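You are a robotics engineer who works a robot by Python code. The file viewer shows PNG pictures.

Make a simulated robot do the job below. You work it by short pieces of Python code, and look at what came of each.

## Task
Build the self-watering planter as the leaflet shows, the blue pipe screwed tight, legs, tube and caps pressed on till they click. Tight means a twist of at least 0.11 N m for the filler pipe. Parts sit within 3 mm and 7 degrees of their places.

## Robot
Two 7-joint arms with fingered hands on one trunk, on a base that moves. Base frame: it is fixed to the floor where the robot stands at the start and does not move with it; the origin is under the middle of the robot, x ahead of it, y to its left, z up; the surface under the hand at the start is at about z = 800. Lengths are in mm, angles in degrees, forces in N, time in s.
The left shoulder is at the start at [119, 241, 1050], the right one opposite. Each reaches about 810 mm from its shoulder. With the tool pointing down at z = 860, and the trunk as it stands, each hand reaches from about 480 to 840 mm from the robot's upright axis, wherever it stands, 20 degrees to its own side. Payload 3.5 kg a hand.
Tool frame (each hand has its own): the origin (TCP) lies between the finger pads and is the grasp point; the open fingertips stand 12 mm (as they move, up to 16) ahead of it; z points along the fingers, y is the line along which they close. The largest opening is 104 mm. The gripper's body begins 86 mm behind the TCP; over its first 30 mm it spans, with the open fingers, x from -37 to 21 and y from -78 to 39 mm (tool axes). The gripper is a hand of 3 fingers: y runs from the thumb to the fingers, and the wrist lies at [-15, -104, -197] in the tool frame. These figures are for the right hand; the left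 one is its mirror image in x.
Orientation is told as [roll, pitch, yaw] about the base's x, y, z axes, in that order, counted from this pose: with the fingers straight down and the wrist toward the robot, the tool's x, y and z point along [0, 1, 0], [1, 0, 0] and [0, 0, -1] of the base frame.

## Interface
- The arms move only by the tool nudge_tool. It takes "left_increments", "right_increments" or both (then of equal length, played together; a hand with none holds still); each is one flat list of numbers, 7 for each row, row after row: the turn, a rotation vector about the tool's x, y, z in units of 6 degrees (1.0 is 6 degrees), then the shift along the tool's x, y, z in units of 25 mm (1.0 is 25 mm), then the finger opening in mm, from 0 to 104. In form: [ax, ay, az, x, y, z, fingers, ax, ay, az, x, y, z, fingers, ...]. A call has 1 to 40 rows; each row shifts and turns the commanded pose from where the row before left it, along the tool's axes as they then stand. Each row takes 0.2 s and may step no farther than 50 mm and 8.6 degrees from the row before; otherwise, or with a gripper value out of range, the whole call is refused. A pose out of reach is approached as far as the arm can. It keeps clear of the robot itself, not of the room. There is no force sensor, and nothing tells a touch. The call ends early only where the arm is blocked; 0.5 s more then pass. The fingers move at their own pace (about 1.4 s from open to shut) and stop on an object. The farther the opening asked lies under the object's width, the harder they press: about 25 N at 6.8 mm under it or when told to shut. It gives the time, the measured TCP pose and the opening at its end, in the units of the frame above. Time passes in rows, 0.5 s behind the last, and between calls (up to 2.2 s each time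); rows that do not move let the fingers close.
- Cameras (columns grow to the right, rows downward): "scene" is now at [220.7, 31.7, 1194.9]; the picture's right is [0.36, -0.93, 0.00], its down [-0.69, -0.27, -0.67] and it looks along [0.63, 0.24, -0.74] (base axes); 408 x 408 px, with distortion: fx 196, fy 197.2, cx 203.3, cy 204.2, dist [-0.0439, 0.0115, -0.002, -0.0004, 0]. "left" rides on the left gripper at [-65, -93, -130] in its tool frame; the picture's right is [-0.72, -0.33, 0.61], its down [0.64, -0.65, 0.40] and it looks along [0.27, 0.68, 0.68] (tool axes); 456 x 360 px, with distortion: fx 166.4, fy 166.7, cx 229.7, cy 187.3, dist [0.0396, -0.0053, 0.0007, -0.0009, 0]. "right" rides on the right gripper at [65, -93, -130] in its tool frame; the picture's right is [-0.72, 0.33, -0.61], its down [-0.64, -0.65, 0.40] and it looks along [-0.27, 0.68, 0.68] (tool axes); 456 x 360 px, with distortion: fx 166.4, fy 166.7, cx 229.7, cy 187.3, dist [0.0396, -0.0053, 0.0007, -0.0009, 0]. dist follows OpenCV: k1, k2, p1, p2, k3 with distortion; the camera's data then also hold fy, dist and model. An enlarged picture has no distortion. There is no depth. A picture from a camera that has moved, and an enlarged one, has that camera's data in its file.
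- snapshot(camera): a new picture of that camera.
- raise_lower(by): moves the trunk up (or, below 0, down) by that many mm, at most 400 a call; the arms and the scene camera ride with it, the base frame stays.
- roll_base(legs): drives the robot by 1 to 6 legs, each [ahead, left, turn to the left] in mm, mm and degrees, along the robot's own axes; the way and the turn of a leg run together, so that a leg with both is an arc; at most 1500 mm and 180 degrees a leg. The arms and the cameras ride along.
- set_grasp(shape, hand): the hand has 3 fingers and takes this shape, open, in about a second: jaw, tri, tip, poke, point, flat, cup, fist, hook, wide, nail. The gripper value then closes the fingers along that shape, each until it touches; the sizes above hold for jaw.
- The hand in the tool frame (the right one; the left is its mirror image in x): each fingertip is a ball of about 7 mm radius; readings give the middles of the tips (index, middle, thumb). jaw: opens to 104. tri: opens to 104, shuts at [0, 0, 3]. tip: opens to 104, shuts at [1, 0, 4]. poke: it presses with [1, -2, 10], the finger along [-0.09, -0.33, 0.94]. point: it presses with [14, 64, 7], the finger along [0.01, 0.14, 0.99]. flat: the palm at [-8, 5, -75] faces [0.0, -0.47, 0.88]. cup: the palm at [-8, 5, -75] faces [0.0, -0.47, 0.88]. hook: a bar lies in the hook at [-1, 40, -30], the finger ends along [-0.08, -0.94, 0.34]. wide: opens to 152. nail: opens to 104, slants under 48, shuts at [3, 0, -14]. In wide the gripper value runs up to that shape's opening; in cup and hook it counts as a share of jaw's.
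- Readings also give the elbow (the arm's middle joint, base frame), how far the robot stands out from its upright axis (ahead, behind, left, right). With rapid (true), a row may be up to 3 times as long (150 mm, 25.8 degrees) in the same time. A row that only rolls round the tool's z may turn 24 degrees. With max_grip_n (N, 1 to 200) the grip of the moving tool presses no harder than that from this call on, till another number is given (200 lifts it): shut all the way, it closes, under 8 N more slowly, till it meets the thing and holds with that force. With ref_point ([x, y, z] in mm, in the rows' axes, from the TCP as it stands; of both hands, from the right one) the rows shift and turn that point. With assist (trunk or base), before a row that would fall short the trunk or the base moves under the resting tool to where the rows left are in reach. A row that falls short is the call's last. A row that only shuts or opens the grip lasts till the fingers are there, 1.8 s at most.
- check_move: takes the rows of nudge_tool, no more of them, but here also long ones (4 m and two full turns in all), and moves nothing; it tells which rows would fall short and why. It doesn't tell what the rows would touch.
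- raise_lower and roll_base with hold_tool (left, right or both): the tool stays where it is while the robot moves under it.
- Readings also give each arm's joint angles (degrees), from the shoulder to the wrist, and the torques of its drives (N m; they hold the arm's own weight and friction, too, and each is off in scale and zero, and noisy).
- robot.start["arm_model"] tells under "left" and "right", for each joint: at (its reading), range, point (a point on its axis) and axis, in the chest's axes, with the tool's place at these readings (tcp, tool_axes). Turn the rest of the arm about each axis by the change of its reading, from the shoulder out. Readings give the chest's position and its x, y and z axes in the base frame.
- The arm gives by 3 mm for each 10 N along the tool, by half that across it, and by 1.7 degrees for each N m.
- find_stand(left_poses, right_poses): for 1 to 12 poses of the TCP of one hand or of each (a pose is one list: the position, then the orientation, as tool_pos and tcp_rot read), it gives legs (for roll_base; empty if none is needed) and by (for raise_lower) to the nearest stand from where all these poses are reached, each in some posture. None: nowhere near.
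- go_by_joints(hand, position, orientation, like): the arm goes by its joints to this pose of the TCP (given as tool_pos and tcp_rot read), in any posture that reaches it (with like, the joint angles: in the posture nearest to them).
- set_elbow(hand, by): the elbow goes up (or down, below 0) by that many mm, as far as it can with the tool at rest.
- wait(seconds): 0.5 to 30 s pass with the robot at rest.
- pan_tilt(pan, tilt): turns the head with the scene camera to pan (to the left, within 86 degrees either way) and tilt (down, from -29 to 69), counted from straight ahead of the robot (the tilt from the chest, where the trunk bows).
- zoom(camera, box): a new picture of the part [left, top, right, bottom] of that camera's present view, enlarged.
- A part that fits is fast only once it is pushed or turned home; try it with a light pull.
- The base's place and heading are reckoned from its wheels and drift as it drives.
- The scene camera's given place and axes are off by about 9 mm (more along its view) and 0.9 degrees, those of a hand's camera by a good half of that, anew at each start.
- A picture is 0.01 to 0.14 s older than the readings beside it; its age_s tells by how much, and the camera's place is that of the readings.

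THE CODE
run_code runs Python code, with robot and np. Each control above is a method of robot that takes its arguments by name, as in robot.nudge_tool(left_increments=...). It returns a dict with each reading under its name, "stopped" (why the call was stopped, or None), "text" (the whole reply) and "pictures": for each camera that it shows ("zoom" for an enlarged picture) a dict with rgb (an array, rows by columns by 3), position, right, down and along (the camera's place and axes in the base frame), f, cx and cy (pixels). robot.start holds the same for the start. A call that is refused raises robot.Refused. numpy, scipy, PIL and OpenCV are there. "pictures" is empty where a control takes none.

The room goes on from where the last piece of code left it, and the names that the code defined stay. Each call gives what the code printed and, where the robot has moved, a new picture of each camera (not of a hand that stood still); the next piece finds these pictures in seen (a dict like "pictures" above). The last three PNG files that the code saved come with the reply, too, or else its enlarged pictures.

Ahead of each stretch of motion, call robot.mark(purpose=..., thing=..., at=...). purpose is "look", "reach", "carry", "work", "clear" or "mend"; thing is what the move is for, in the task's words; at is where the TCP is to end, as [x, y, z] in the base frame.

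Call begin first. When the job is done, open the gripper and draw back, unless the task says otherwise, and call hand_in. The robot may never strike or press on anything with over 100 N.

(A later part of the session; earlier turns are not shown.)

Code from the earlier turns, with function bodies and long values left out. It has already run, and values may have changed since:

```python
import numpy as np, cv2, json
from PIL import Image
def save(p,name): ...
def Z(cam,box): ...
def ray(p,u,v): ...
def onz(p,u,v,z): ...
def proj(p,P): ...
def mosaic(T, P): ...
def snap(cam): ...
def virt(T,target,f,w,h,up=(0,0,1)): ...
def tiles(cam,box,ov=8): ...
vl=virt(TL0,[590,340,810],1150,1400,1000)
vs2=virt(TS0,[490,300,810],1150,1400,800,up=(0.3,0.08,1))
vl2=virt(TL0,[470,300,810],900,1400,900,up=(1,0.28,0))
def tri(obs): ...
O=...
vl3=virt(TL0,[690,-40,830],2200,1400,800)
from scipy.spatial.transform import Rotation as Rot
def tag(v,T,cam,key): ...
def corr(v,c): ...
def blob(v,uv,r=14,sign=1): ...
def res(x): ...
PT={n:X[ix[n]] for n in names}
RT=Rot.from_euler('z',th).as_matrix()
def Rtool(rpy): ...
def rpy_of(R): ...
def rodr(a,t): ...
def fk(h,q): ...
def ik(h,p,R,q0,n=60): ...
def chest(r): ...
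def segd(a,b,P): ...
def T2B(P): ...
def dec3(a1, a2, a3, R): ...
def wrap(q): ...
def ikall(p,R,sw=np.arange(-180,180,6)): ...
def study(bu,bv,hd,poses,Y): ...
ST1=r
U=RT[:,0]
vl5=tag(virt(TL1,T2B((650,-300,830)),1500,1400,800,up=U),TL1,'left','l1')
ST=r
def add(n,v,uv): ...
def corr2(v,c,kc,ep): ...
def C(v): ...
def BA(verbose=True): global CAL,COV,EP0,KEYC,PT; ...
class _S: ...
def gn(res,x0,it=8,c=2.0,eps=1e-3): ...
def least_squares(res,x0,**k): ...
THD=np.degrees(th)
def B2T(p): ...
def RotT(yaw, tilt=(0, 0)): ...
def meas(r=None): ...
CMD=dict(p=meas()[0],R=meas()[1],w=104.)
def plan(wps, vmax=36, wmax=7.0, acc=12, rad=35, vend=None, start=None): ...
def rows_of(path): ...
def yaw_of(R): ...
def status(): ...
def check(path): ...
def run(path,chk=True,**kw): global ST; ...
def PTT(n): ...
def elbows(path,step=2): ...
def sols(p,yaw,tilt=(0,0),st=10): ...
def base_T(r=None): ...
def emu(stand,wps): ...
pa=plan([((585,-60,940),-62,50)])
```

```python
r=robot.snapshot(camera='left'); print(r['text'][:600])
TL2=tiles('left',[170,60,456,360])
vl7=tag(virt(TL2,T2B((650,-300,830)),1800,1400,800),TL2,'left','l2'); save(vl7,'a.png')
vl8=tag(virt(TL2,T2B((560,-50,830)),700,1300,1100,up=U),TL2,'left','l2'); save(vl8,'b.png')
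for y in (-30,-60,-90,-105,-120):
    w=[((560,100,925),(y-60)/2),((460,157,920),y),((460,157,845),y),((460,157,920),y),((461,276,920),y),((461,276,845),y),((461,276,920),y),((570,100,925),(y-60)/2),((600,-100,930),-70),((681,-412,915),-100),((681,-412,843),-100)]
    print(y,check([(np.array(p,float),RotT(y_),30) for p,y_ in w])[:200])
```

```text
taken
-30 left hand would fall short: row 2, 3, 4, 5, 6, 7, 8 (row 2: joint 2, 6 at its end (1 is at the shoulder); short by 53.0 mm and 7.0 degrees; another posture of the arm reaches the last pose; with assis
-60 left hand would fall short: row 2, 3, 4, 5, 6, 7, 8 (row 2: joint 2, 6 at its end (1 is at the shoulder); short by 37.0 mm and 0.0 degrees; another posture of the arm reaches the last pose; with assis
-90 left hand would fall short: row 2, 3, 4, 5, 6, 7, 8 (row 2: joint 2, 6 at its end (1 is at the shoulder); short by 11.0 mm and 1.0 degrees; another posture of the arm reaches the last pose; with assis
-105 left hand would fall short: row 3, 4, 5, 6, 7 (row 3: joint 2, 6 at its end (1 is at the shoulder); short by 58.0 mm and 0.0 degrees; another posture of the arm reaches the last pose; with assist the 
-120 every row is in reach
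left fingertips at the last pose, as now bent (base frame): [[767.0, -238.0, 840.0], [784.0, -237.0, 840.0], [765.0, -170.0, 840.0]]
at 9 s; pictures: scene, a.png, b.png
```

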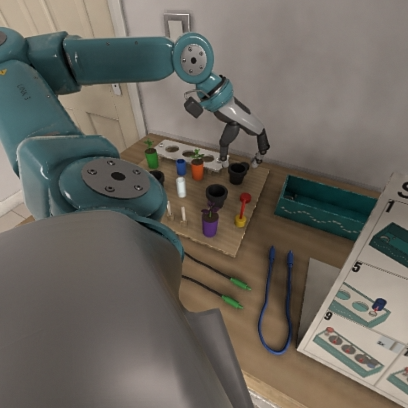

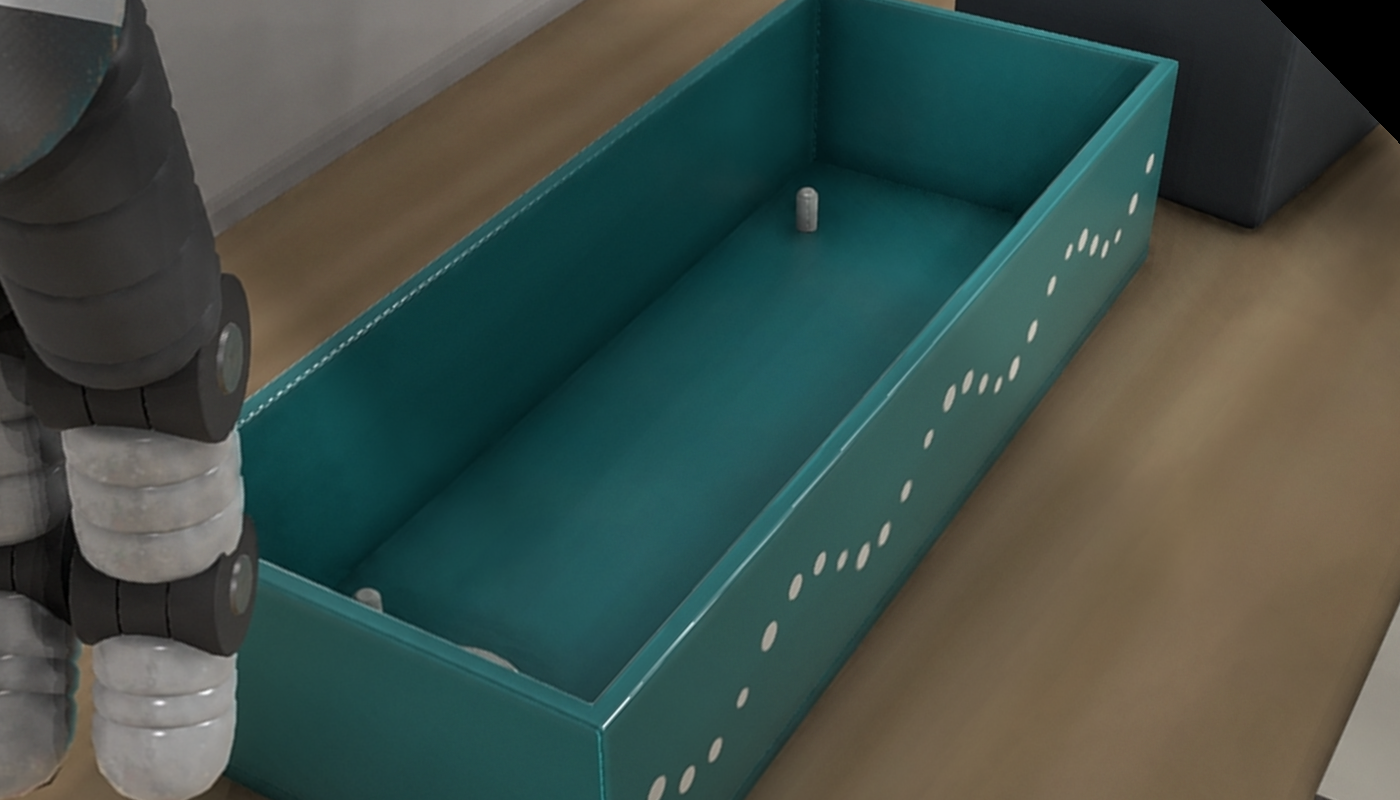

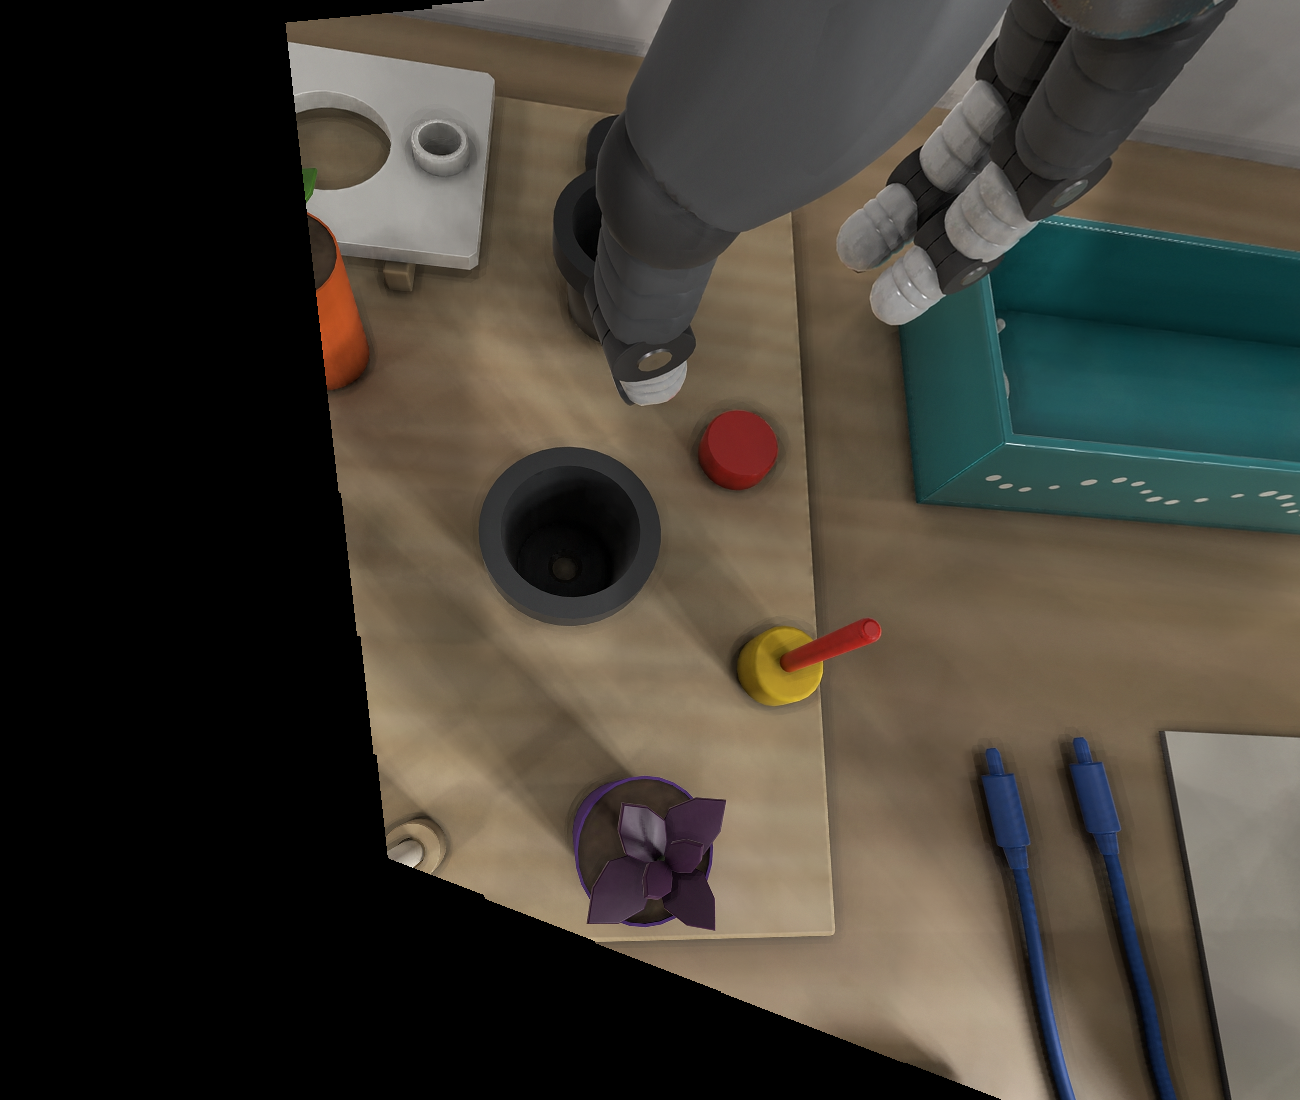

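```python
def autodots(v,mind=3):
    q=C(v); n=0; P=np.array([PT['d%d'%i] for i in range(26)]); uv=proj(q,P); h,w=v['rgb'].shape[:2]; out=[]
    for i in range(26):
        rr=int(v['f']*3.6/np.linalg.norm(P[i]-q['position']))+3; u,vv=uv[i]
        if not(2*rr+2<u<w-2*rr-2 and 2*rr+2<vv<h-2*rr-2): continue
        u0,v0=int(u),int(vv); g=v['rgb'][v0-2*rr:v0+2*rr+1,u0-2*rr:u0+2*rr+1].astype(float)
        if np.median(g[...,1]-g[...,0])<10: continue
        m=(g[...,0]>np.median(g[...,0])+45).astype(np.uint8); k,lab,st,ce=cv2.connectedComponentsWithStats(m)
        if k<2: continue
        j=1+np.argmin(np.linalg.norm(ce[1:]-2*rr,axis=1))
        if np.linalg.norm(ce[j]-2*rr)>rr or st[j,4]<12 or max(st[j,2:4])>2*rr: continue
        b=blob(v,(u0-2*rr+ce[j][0],v0-2*rr+ce[j][1]),rr); out.append((i,b,b-uv[i]))
    return out
ad=autodots(vl7); print([(i,e) for i,b,e in ad])
for i,b,e in ad: add('d%d'%i,vl7,b)
for n,uv in dict(pegBR=(807,190),trFR=(1178,62)).items(): add(n,vl7,uv)
for n,uv in dict(colR=(439,137),red=(741,445),float=(869,629)).items(): add(n,vl8,uv)
for n in('potB','potC'): O[n]=O[n][:3]
O['trFL']=[o for o in O['trFL'] if o[0] is vl5 or o[0] is vl3]
BA(False)
for n in('leg4','leg1','pegBR','pegBL','trFLb','boardFL'): print(n,PTT(n))
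L4=PTT('leg4')
pa=plan([((540,70,930),-100,34),((L4[0],L4[1],900),-120,26)],rad=60); print(check(pa))
```

```text
[(3, array([-1.1, -5.1])), (4, array([-1.3, -5.1])), (5, array([-1.4, -5.2])), (6, array([-1.3, -5.2])), (7, array([-1.2, -5.1])), (8, array([-1.1, -5.1])), (9, array([-1.2, -5. ])), (10, array([-1.3, -5.1])), (11, array([-1.4, -5.2])), (12, array([-1.5, -5.3])), (13, array([-1.5, -5.5])), (14, array([-1.5, -5.2])), (15, array([-1.4, -5.3])), (16, array([-1.5, -5. ])), (17, array([-1.7, -5. ])), (18, array([-1.7, -5.4])), (19, array([-1.7, -5.5])), (20, array([-1.5, -5.7])), (21, array([-1.3, -5.8])), (22, array([-1.1, -6. ])), (23, array([-1.1, -6. ])), (24, array([-1.3, -5.5])), (25, array([-1.3, -6. ]))]
rms 0.34272529935610596 ep [ 0.62  0.64 -0.47]
scene [-0.59 -4.92  4.12  0.33  0.21 -0.26] [0.91 1.77 1.77 0.11 0.11 0.1 ]
left [-0.99 -0.76 -0.11 -0.3   0.23  0.07] [1.49 1.26 1.72 0.09 0.12 0.09]
right [-1.36  0.8   1.21  0.12  0.05  0.73] [1.71 1.48 1.76 0.15 0.14 0.11]
l0 [ 0.09 -0.09  0.04  0.01  0.   -0.01]
l1 [-0.19  0.09 -0.08 -0.   -0.04 -0.03]
l2 [ 0.08 -0.01  0.04 -0.02  0.05  0.04]
r0 [-0.06 -0.05 -0.13  0.01 -0.05  0.03]
r1 [ 0.05  0.06  0.13 -0.01  0.05 -0.02]
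s0 [ 0.    0.01  0.04 -0.    0.   -0.  ]
s1 [-0.   -0.02 -0.04  0.    0.    0.  ]
leg4 [460.4 155.6 851.9]
leg1 [461.5 275.4 852. ]
pegBR [ 679.4 -412.5  818.4]
pegBL [ 683.6 -217.6  818.4]
trFLb [ 597.1 -174.4  801.4]
boardFL [432.5 299.3 808.7]
every row is in reach
left fingertips at the last pose, as now bent (base frame): [[385.0, 248.0, 897.0], [401.0, 243.0, 897.0], [407.0, 312.0, 897.0]]
at 9 s; pictures: scene
```

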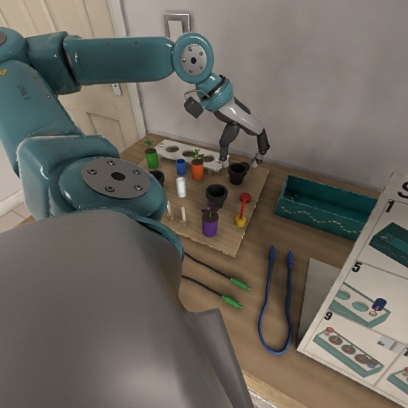

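```python
NK=[10]
def look(cam,target,f=1000,w=900,h=700,up=None,key=None):
    p=snap(cam); o=np.array(p['position']); tg=T2B(target); up=np.array([0,0,1.]) if up is None else T2B(up)
    al=tg-o; al/=np.linalg.norm(al); r=np.cross(al,up); r/=np.linalg.norm(r); d=np.cross(al,r)
    gx,gy=np.meshgrid(np.linspace(-w/2,w/2,40),np.linspace(-h/2,h/2,40)); P=(o+300*(al+(gx/f)[...,None]*r+(gy/f)[...,None]*d)).reshape(-1,3)
    P=P[(P-o)@p['along']>0.45*np.linalg.norm(P-o,axis=1)]; uv=proj(p,P); H,W=p['rgb'].shape[:2]; sx,sy=W//6,H//6
    uv=uv[(uv[:,0]>=0)&(uv[:,0]<W)&(uv[:,1]>=0)&(uv[:,1]<H)]
    l,t=np.maximum(uv.min(0)-3,0); rr,b=np.minimum(uv.max(0)+3,[W,H]); ov=12
    nx=max(1,int(np.ceil((rr-l-ov)/(sx-ov)))); ny=max(1,int(np.ceil((b-t-ov)/(sy-ov)))); T=[]
    for y in np.linspace(t,max(t,b-sy),ny):
        for x in np.linspace(l,max(l,rr-sx),nx):
            x=int(min(x,W-sx)); y_=int(min(y,H-sy))
            if ((uv[:,0]>=x)&(uv[:,0]<=x+sx)&(uv[:,1]>=y_)&(uv[:,1]<=y_+sy)).any(): T.append(Z(cam,[x,y_,x+sx,y_+sy]))
    v=tag(virt(T,tg,f,w,h,up=up),T,cam,key or '%s_%.1f'%(cam[0],ST['time'])); v['tool']=meas(); return v
run(pa)
v1=look('left',(470,170,845),800,1300,1000,up=(0,-1,0)); save(v1,'a.png')
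v2=look('scene',L4+[0,0,20],1300,700,600); save(v2,'b.png')
```

```text
t 11.9 tcp [459.3 155.2 899.6] yaw -119.8 err [-1.  -0.4 -0.4] [0.1 0.  0.2] w 27.8 elbow [ 253.   292.1 1061. ] stopped None
  q [104.3, 146.2, -80.4, 116.3, 132.2, -103.0, -95.7] tq [-3.64, -0.85, 7.04, -0.45, 0.85, -0.26, 0.04] tips [[-6.6, 20.0, 4.0], [10.9, 19.8, 4.1], [-0.4, -20.6, 2.3]] chest [126.5, -130.4, 1054.1] [40.4, -82.8, -30.8]
at 12 s; pictures: scene, left, a.png, b.png
```

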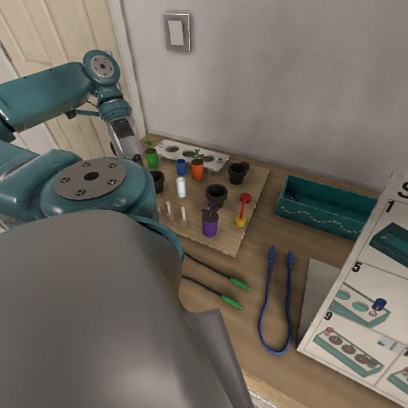

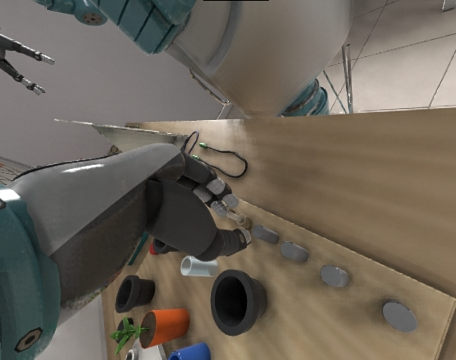

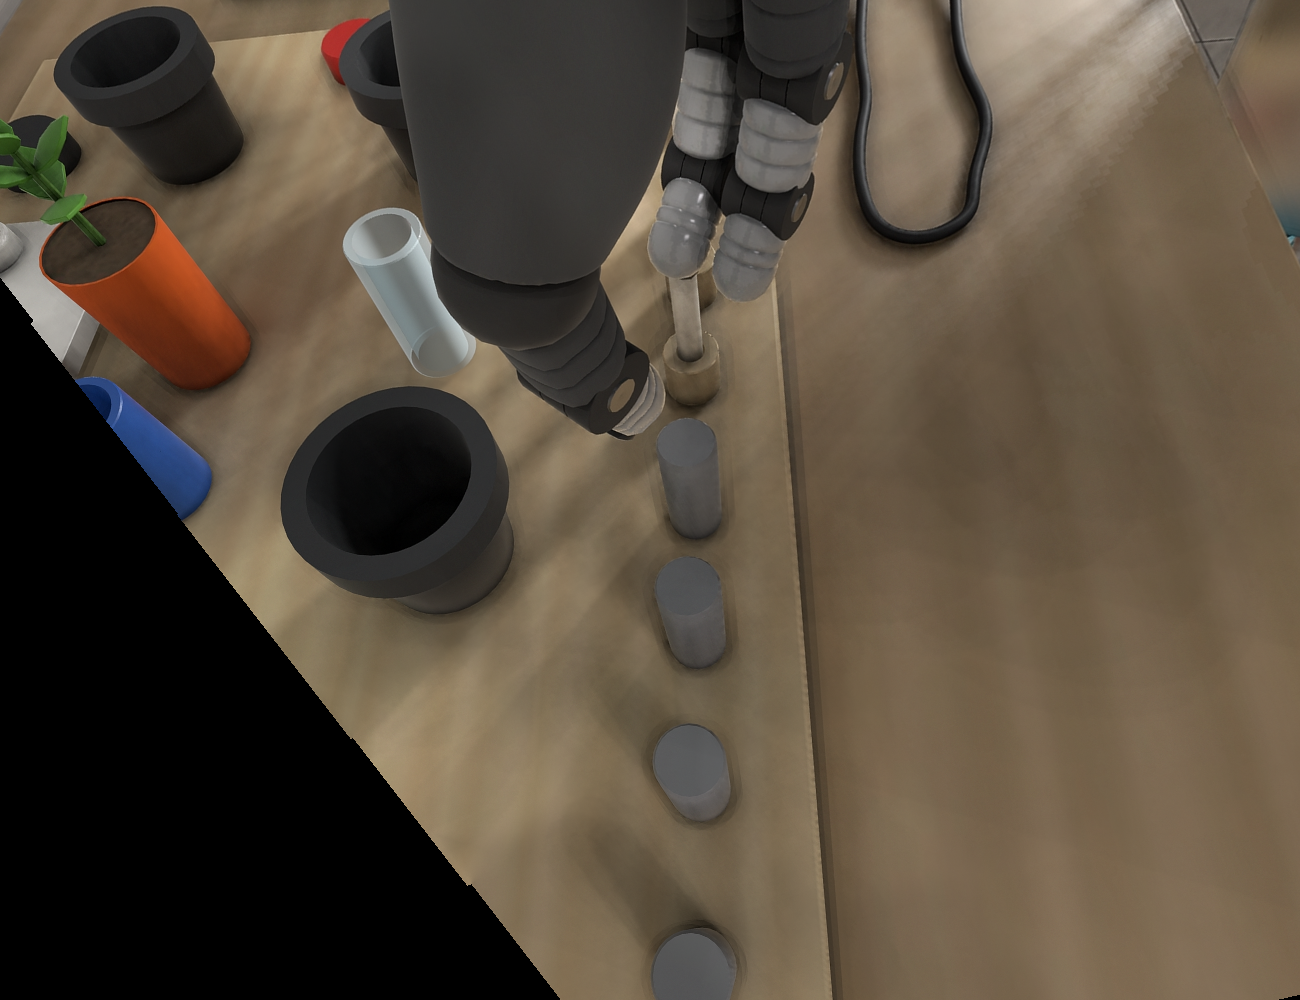

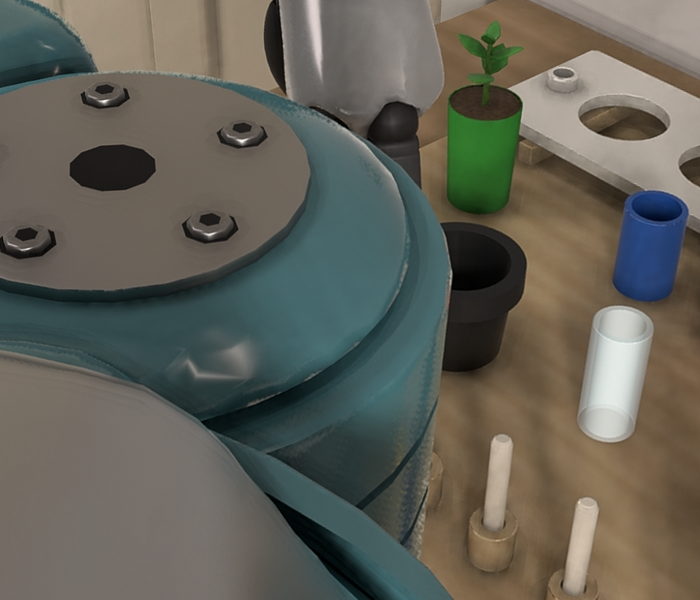

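```python
for n,uv in dict(leg4=(686,442),leg3=(687,585),leg2=(689,758),tube=(382,237),orange=(99,239)).items(): add(n,v1,uv)
for n,uv in dict(colL=(563,73),green=(485,102),blue=(657,206),tube=(623,322),w2=(502,440),w3=(588,505)).items(): add(n,v2,uv)
BA(False)
from scipy.ndimage import map_coordinates, gaussian_filter
def CT(v):   # corrected camera in table frame
    q=C(v)
    for k in('position','right','down','along'): q[k]=B2T(q[k])
    return q
def basis(a):
    e1=np.cross(a,[0,1,0.]); e1/=np.linalg.norm(e1); return e1,np.cross(a,e1)
def axis_of(tu,tv):
    a=np.array([np.tan(np.radians(tu)),np.tan(np.radians(tv)),1.]); return a/np.linalg.norm(a)
def cyl_edges(o,top,a,r,h,parts='tsb',r2=None,n=18):
    # t: far top arc, f: near top arc, s: sides, b: near bottom arc ; returns points and tangents
    r2=r if r2 is None else r2; d=o-top; d=d-a*(a@d); D=np.linalg.norm(d); e1=d/D; e2=np.cross(a,e1); ph=np.arccos(min(r/D,.99)); P=[];Tn=[]
    def arc(c,rr,angs):
        for t in angs: P.append(c+rr*(np.cos(t)*e1+np.sin(t)*e2)); Tn.append(-np.sin(t)*e1+np.cos(t)*e2)
    if 't' in parts: arc(top,r,np.linspace(ph+.1,2*np.pi-ph-.1,n))
    if 'f' in parts: arc(top,r,np.linspace(-ph+.1,ph-.1,n))
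    if 'b' in parts: arc(top-a*h,r2,np.linspace(-ph+.15,ph-.15,n))
    for sg,ch in((1,'r'),(-1,'l')):
        if 's' in parts or ch in parts:
            for s in np.linspace(.06,.94,n): P.append(top-a*h*s+(r+(r2-r)*s)*(np.cos(ph)*e1+sg*np.sin(ph)*e2)); Tn.append(a)
    return np.array(P),np.array(Tn)
def edge_search(v,uv,nr,s,thr=2.0):
    if 'sm' not in v: v['sm']=gaussian_filter(v['rgb'].astype(float),(.8,.8,0))
    ts=np.arange(-s-1,s+1.01,.5); tg=np.c_[-nr[:,1],nr[:,0]]; prof=0
    for k in(-2,0,2):
        xy=uv[:,None,:]+ts[None,:,None]*nr[:,None,:]+k*tg[:,None,:]
        prof=prof+np.stack([map_coordinates(v['sm'][...,c],[xy[...,1],xy[...,0]],order=1,mode='nearest') for c in range(3)],-1)/3
    g=np.linalg.norm(prof[:,2:]-prof[:,:-2],axis=-1); tt=ts[1:-1]; gw=g*np.exp(-.5*(tt/(s*.9))**2); k=np.clip(gw.argmax(1),1,len(tt)-2); i=np.arange(len(k))
    den=g[i,k-1]-2*g[i,k]+g[i,k+1]; off=tt[k]+.5*np.clip(.5*(g[i,k-1]-g[i,k+1])/np.where(den<-1e-6,den,-1),-1,1)
    H,W=v['rgb'].shape[:2]; ok=(g[i,k]>thr)&(np.abs(off)<s-.4)&(uv[:,0]>3)&(uv[:,0]<W-4)&(uv[:,1]>3)&(uv[:,1]<H-4)
    if v.get('mask') is not None: ok&=~v['mask'][np.clip(uv[:,1].astype(int),0,H-1),np.clip(uv[:,0].astype(int),0,W-1)]
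    return off,ok
def fit_edges(views,model,x0,sig,ss=(10,6,4,3),show=None,pad=50):
    # model(x,v,q)->(points,tangents) in table frame
    x0=np.array(x0,float); x=x0.copy(); sig=np.array(sig,float); Q=[CT(v) for v in views]
    for s in ss:
        D=[]
        for v,q in zip(views,Q):
            P,Tn=model(x,v,q); uv=proj(q,P); t=proj(q,P+.05*Tn)-uv; t/=np.linalg.norm(t,axis=1)[:,None]; nr=np.c_[-t[:,1],t[:,0]]
            off,ok=edge_search(v,uv,nr,s); D.append((uv+off[:,None]*nr,nr,ok))
        def res(y): return np.concatenate([(y-x0)/sig]+[(((proj(q,model(y,v,q)[0])-m)*nr).sum(1)/1.0)[ok] for v,q,(m,nr,ok) in zip(views,Q,D)])
        so=gn(res,x,it=4,c=.7); x=so.x
    sd=np.sqrt(np.diag(np.linalg.inv(so.jac.T@so.jac))); rr=so.fun[len(x):]
    if show:
        ims=[]
        for v,q,(m,nr,ok) in zip(views,Q,D):
            uv=proj(q,model(x,v,q)[0]); ims.append(crop_marks(v,uv,[(uv,(255,255,0)),(m[ok],(255,0,0))],pad))
        Image.fromarray(hcat(ims)).save(show)
    with np.printoptions(precision=2): print('fit',x,'sd',sd,'n',len(rr),'med %.2f'%np.median(np.abs(rr)))
    return x
def crop_marks(v,uv,marks,pad=50,size=520):
    c=(uv.min(0)+uv.max(0))/2; hw=(uv.max(0)-uv.min(0)).max()/2+pad; k=size/(2*hw)
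    M=np.array([[k,0,size/2-k*c[0]],[0,k,size/2-k*c[1]]]); im=cv2.warpAffine(v['rgb'],M,(size,size),flags=cv2.INTER_CUBIC)
    for pts,col in marks:
        for p in pts: cv2.circle(im,tuple(int(z) for z in np.round((p*k+M[:,2])*8)),9,col,-1,cv2.LINE_AA,3)
    return im
def hcat(ims,n=3):
    rows=[]
    for i in range(0,len(ims),n):
        r=ims[i:i+n]; rows.append(np.hstack(r+[np.zeros_like(r[0])]*((n-len(r)) if len(ims)>n else 0)))
    return np.vstack(rows)
def upcyl(parts='tsb'): return lambda x,v,q: cyl_edges(q['position'],x[:3],np.array([0,0,1.]),x[3],x[4],parts)
for n in('leg4','leg3','leg2'):
    print(n,PTT(n)); fit_edges([v1,vs2,vl2],upcyl(),np.r_[PTT(n),8,44],[2,2,2,1,3],show='a.png' if n=='leg4' else None)
```

```text
rms 0.35507816801957487 ep [ 0.53  0.96 -0.47]
scene [-0.51 -4.94  4.28  0.32  0.21 -0.27] [0.83 1.76 1.75 0.1  0.09 0.08]
left [-1.36 -0.44  0.28 -0.3   0.21  0.06] [1.42 1.04 1.59 0.08 0.09 0.07]
right [-1.14  0.5   1.53  0.15  0.05  0.73] [1.66 1.41 1.7  0.14 0.13 0.1 ]
l0 [ 0.07 -0.1   0.05  0.02  0.01 -0.01]
l1 [-0.13  0.   -0.02  0.01 -0.03 -0.03]
l2 [ 0.15  0.15  0.03 -0.04  0.06  0.04]
l_11.9 [-0.09 -0.05 -0.05 -0.   -0.03  0.01]
r0 [-0.06 -0.05 -0.13  0.01 -0.05  0.03]
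r1 [ 0.06  0.05  0.14 -0.01  0.05 -0.02]
s0 [ 0.01  0.01  0.01  0.01 -0.01 -0.  ]
s1 [-0.02 -0.   -0.04 -0.   -0.01 -0.01]
s_11.9 [ 0.01 -0.02  0.03 -0.    0.01  0.01]
leg4 [460.9 156.1 851.1]
fit [461.   156.24 851.04   7.93  43.97] sd [0.04 0.04 0.14 0.03 0.25] n 216 med 0.32
leg3 [461.3 196.2 851.1]
fit [461.45 196.41 850.83   7.96  44.39] sd [0.03 0.04 0.15 0.03 0.29] n 216 med 0.27
leg2 [461.8 236.2 851.1]
fit [461.89 236.65 850.57   7.98  42.5 ] sd [0.03 0.04 0.17 0.03 0.29] n 216 med 0.34
at 12 s; pictures: a.png
```

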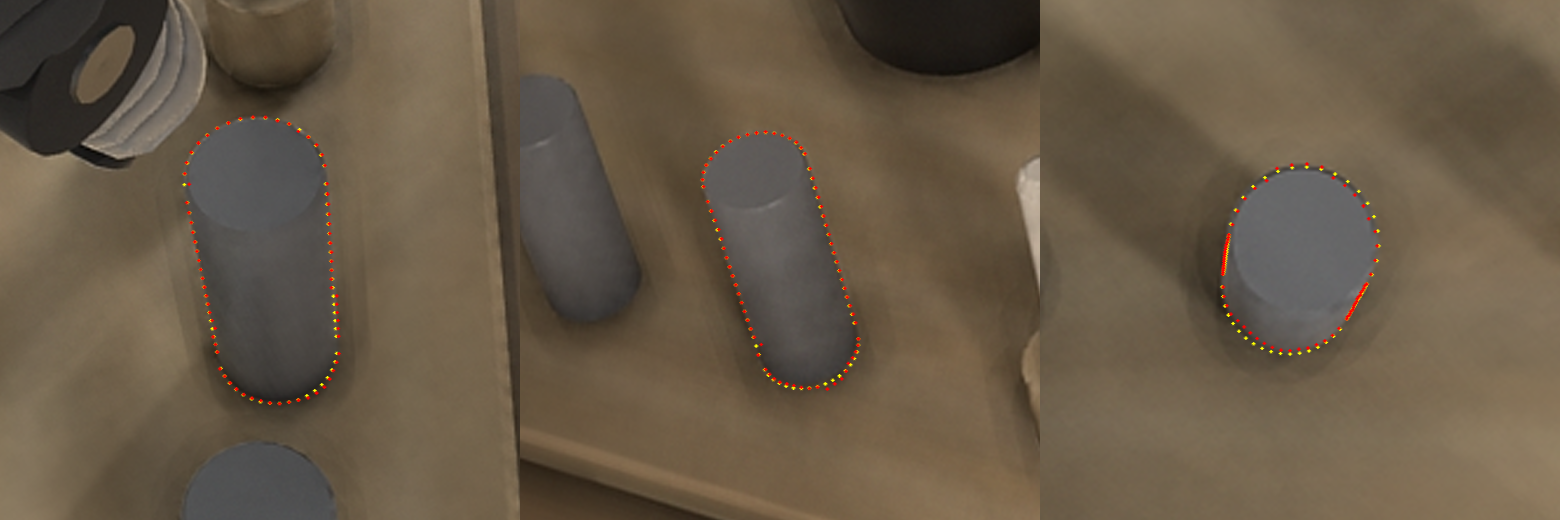

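```python
def tips_overlay(v,st,name=None,rad=7):
    q=CT(v); p,R=meas(st); mk=[]; allp=[]
    for t in st['left_fingertips']:
        c=p+R@np.array(t); d=c-q['position']; d/=np.linalg.norm(d); e1,e2=basis(d)
        uv=proj(q,np.array([c+rad*(np.cos(a)*e1+np.sin(a)*e2) for a in np.linspace(0,6.28,40)]+[c])); mk.append((uv,(255,255,0))); allp.append(uv)
    im=crop_marks(v,np.vstack(allp),mk,40,800)
    if name: Image.fromarray(im).save(name)
    return im
i1=tips_overlay(v1,ST); i2=tips_overlay(vl,robot.start) if False else None
st0=dict(left_tool_pos=[586.8,-61,938.4],left_tcp_rot=[0,0,0],left_fingertips=[[-5.0,32.1,3.3],[11.3,33.4,4.4],[-0.4,-35.2,4.5]])
st0['left_tool_pos']=list(T2B([586.8,-61,938.4])); st0['left_tcp_rot']=list(rpy_of(RT@RotT(-61.9,(-.2,0))))
i2=tips_overlay(vl8,st0); Image.fromarray(np.hstack([i1,i2])).save('a.png')
```

```text
at 12 s; pictures: a.png
```

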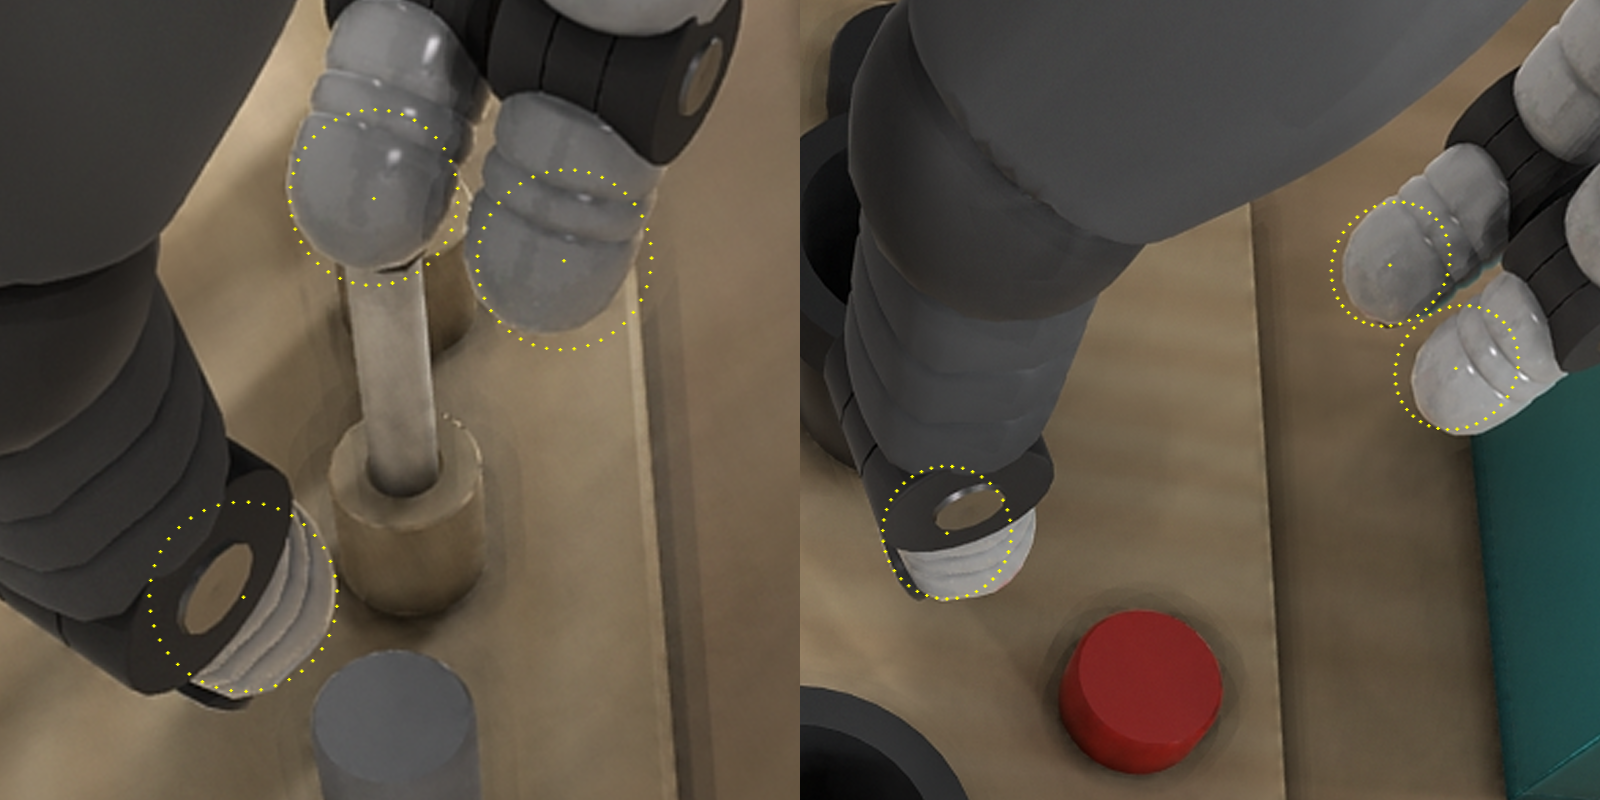

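```python
def tcp_for(obj,yaw,off):  # TCP such that the point obj sits at off in the tool frame
    R=RotT(yaw) if np.isscalar(yaw) else yaw
    return np.array(obj,float)-R@np.array(off,float)
def hold(w,n=1): return [(CMD['p'],CMD['R'],w)]*n
g=tcp_for([461.0,156.2,851.0],-120,[2.3,-1.0,-3.5])
pa=plan([(g+[0,0,25],-120,25),(g,-120,25)],vmax=20,acc=10,vend=5,rad=10)
run(pa)
v=look('left',(461,156,835),1000,700,600,up=(0,-1,0)); 
fit_edges([v],upcyl('rb'),[461,156.2,851,8,44],[2,2,.01,.01,.01],show='a.png',pad=120)
```

```text
t 14.0 tcp [459.4 154.9 849.6] yaw -119.8 err [ 0.9 -1.6  2.1] [ 0.2 -0.   0.2] w 25.3 elbow [ 250.   292.6 1047.6] stopped None
  q [107.1, 146.6, -91.0, 117.0, 125.2, -97.6, -99.9] tq [-3.45, -1.19, 7.1, 0.2, 0.69, -0.3, 0.04] tips [[-6.1, 18.6, 3.8], [10.9, 19.8, 4.1], [0.6, -19.6, 3.3]] chest [124.6, -129.3, 1058.3] [40.5, -82.8, -30.8]
fit [460.61 155.67 851.     8.    44.  ] sd [0.04 0.13 0.01 0.01 0.01] n 30 med 0.44
at 14 s; pictures: scene, left, a.png
```

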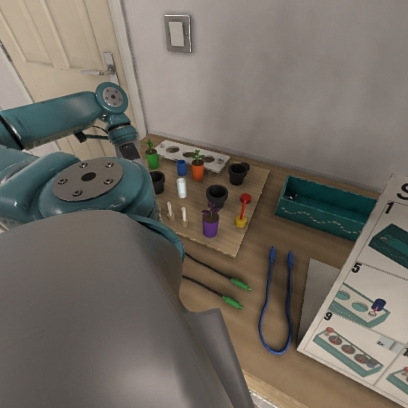

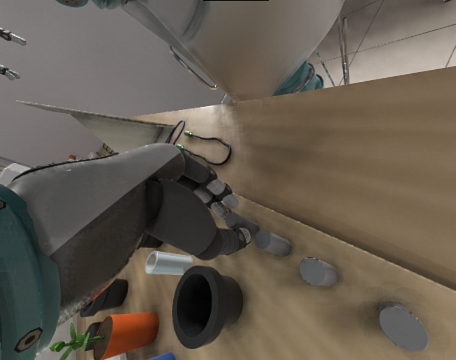

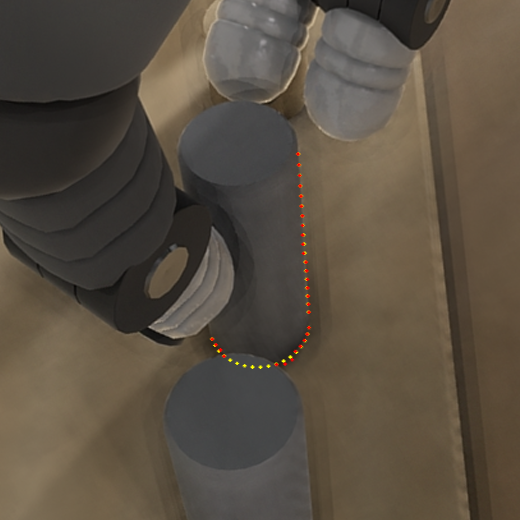

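```python
def campose(p):
    R=np.array([p['right'],p['down'],p['along']],float).T; U_,_,Vt=np.linalg.svd(R); return np.array(p['position'],float),U_@Vt
p0,R0=campose(robot.start['pictures']['left']); Rt=Rtool(robot.start['left_tcp_rot']); MP=Rt.T@(p0-robot.start['left_tool_pos']); MR=Rt.T@R0
with np.printoptions(precision=3): print(MP,MR.T)
def tool_from(p0,R0):
    R=R0@MR.T; return B2T(p0-R@MP),RT.T@R
def now():
    p,R=tool_from(*campose(snap('left'))); e=np.degrees(Rot.from_matrix(R@CMD['R'].T).as_rotvec())
    with np.printoptions(precision=2): print('now',p,'err',p-CMD['p'],e)
    return p,R
now(); now(); print(tool_from(v1['p0'],v1['R0'])[0],v1['tool'][0])
print(robot.snapshot(camera='left').keys())
```

```text
[ -63.6  -94.1 -129.7] [[-0.719 -0.326  0.614]
 [ 0.641 -0.653  0.403]
 [ 0.27   0.684  0.678]]
now [458.24 155.93 848.81] err [-0.27 -0.55  1.31] [0.19 0.08 0.17]
now [458.24 155.93 848.81] err [-0.27 -0.55  1.31] [0.19 0.08 0.17]
[458.8 155.  899.8] [459.3 155.2 899.6]
dict_keys(['stopped', 'text', 'taken', 'pictures'])
at 14 s; pictures: none, as the robot has not moved
```

```python
for nm,(p,R),vv in [('l0',meas(robot.start),vl),('l1',meas(ST1),vl5),('l2',meas(st0),vl8),('v1',v1['tool'],v1),('v',v['tool'],v)]:
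    Rt=RT@R
    with np.printoptions(precision=2): print(nm,Rt.T@(vv['p0']-T2B(p)),np.degrees(Rot.from_matrix((Rt.T@vv['R0'])@MR.T).as_rotvec()))
for nm,st,pic in [('start',robot.start,robot.start['pictures']['left']),('last',ST,ST['pictures'].get('left'))]:
    if pic is not None:
        p,R=meas(st); print(nm,(RT@R).T@(pic['position']-T2B(p)),pic['position'],pic['age_s'])
print(v['p0'],seen['left']['position'] if 'left' in seen else None)
Cc,CR=chest(ST); t,Rq,_,_=fk('left',ST['left_joint angles']); print(B2T(Cc+CR@t),meas()[0])
```

```text
l0 [ -63.6  -94.1 -129.7] [-0. -0.  0.]
l1 [ -66.34  -92.92 -130.4 ] [ 0.08  0.02 -0.09]
l2 [ -65.22  -93.22 -131.78] [-0.07 -0.23 -0.04]
v1 [ -63.79  -93.7  -130.03] [ 0.03 -0.03  0.07]
v [ -64.9   -94.69 -128.86] [-0.08 -0.07  0.08]
start [ -63.6  -94.1 -129.7] [ 355.5  282.5 1169.3] 0.026
[357.5 383.4 978.9] [357.5 383.4 978.9]
[459.4 155.4 850.1] [459.4 154.9 849.6]
at 14 s; pictures: none, as the robot has not moved
```

```python
MP=np.array([-64.9,-93.4,-130.1])
run(hold(4),chk=False)
if 9<ST['left_width']<18:
    robot.mark(purpose='carry',thing='leg',at=list(T2B((680,-412,846))))
    p=CMD['p']
    pa=plan([(p+[0,0,80],None,None),((560,60,935),-108,None),((625,-60,932),-102,None),((640,-150,925),-102,None)],rad=40)
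    run(pa)
    vh=look('left',meas()[0]+[0,0,-18],1000,600,600); vsn=look('scene',meas()[0]+[0,0,-18],2400,600,600)
    Image.fromarray(np.hstack([vh['rgb'],vsn['rgb']])).save('a.png')
```

```text
t 15.7 tcp [459.5 155.1 849.5] yaw -119.8 err [ 1.  -1.4  2. ] [ 0.2 -0.   0.2] w 10.5 elbow [ 250.   292.6 1047.6] stopped None
  q [107.1, 146.7, -91.0, 117.0, 125.2, -97.6, -99.9] tq [-3.75, -1.56, 6.91, -0.02, 0.78, -0.19, 0.08] tips [[-5.9, 11.2, 4.1], [11.8, 9.4, 2.6], [0.5, -10.8, 2.2]] chest [124.8, -129.2, 1058.3] [40.4, -82.8, -30.8]
t 19.4 tcp [ 639.8 -150.8  926.1] yaw -102.0 err [-0.2 -0.8  1.1] [0.  0.1 0. ] w 8.8 elbow [ 518.   169.8 1055.4] stopped None
  q [93.3, 88.4, -63.1, 101.5, 116.9, -75.8, -41.6] tq [4.55, 1.42, 7.7, -0.03, 0.61, 0.6, 0.04] tips [[-4.4, 11.0, 2.4], [11.8, 9.7, 1.9], [0.5, -10.8, 2.2]] chest [125.7, -129.8, 1055.4] [40.4, -82.8, -30.8]
at 19 s; pictures: scene, left, a.png
```

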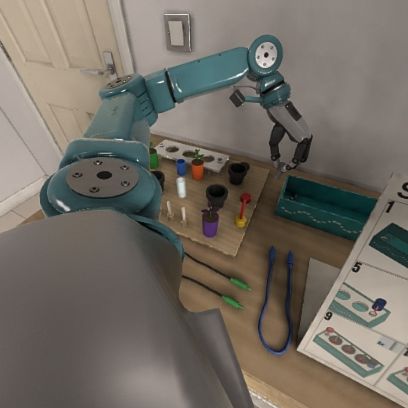

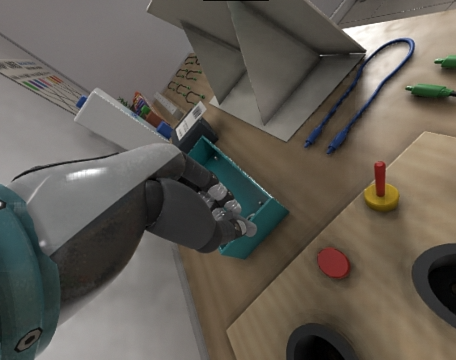

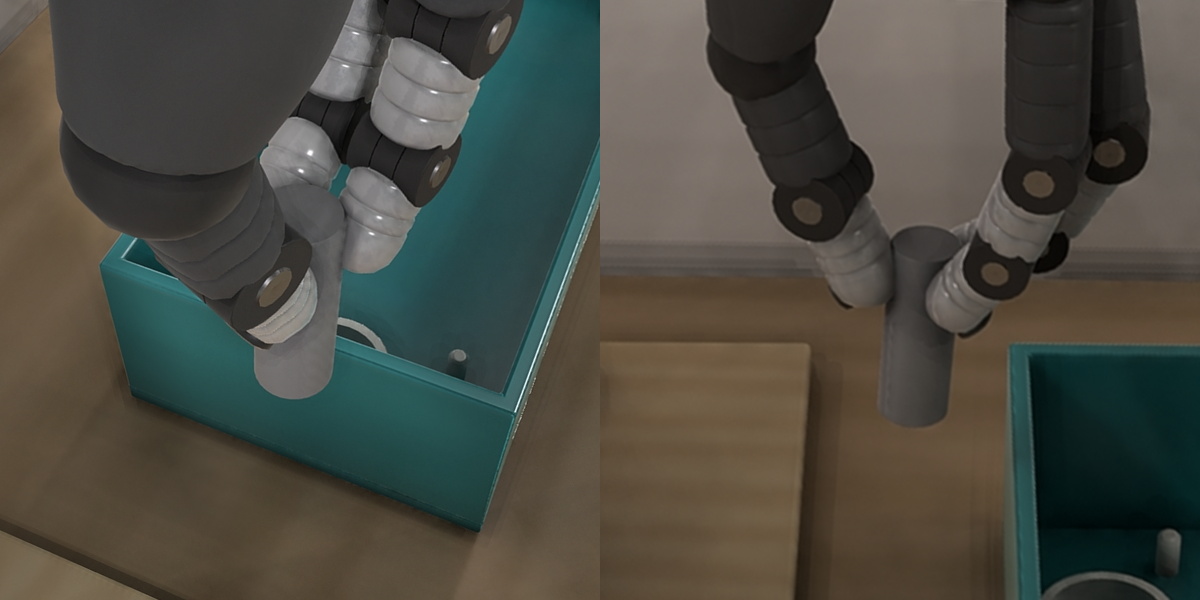

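```python
def toolpose(v): return tool_from(v['p0'],v['R0'])
def freecyl(r,h,parts,r2=None):
    def m(x,v,q):
        a=axis_of(x[3],x[4]); return cyl_edges(q['position'],x[:3]+a*h,a,r,h,parts[v['cam']] if isinstance(parts,dict) else parts,r2)
    return m
def polymask(v,polys):
    m=np.zeros(v['rgb'].shape[:2],np.uint8)
    for p in polys: cv2.fillPoly(m,[np.array(p,np.int32)],1)
    v['mask']=m>0
polymask(vh,[[(200,150),(275,150),(285,225),(315,250),(322,310),(280,350),(240,350)]])
polymask(vsn,[[(240,235),(300,235),(300,310),(240,310)],[(322,255),(380,255),(380,342),(322,342)]])
b0=tri([(CT(vh),(293,372)),(CT(vsn),(312,409))]); t0=tri([(CT(vh),(307,212)),(CT(vsn),(325,243))]); print(b0,t0)
a=t0[0]-b0[0]
x=fit_edges([vh,vsn],freecyl(8,44,'tsb'),np.r_[b0[0],np.degrees(a[:2]/a[2])],[3,3,3,5,5],show='a.png')
p,R=toolpose(vh); print('tool',p); INH=(R.T@(x[:3]-p),R.T@axis_of(*x[3:5])); print(INH[0],INH[1]*57.3)
vh2=look('left',(650,-300,830),1000,1200,900); save(vh2,'b.png')
print([(i,e) for i,b,e in autodots(vh2)])
```

```text
(array([ 642.1, -150.3,  885.6]), [0.8, 0.8]) (array([ 640.3, -153.2,  930.8]), [0.3, 0.3])
fit [ 642.13 -150.47  885.84   -0.71   -4.56] sd [0.07 0.06 0.07 0.17 0.18] n 89 med 0.46
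tool [ 639.  -149.3  925.2]
[ 3.3  0.5 39.4] [  0.3   4.7 -57.1]
[(13, array([ 1.4, -0.2])), (14, array([0.4, 2.6])), (19, array([ 2.2, -6.2])), (20, array([0.5, 3.2])), (21, array([0.3, 2.3])), (22, array([0.1, 2. ]))]
at 19 s; pictures: a.png, b.png
```

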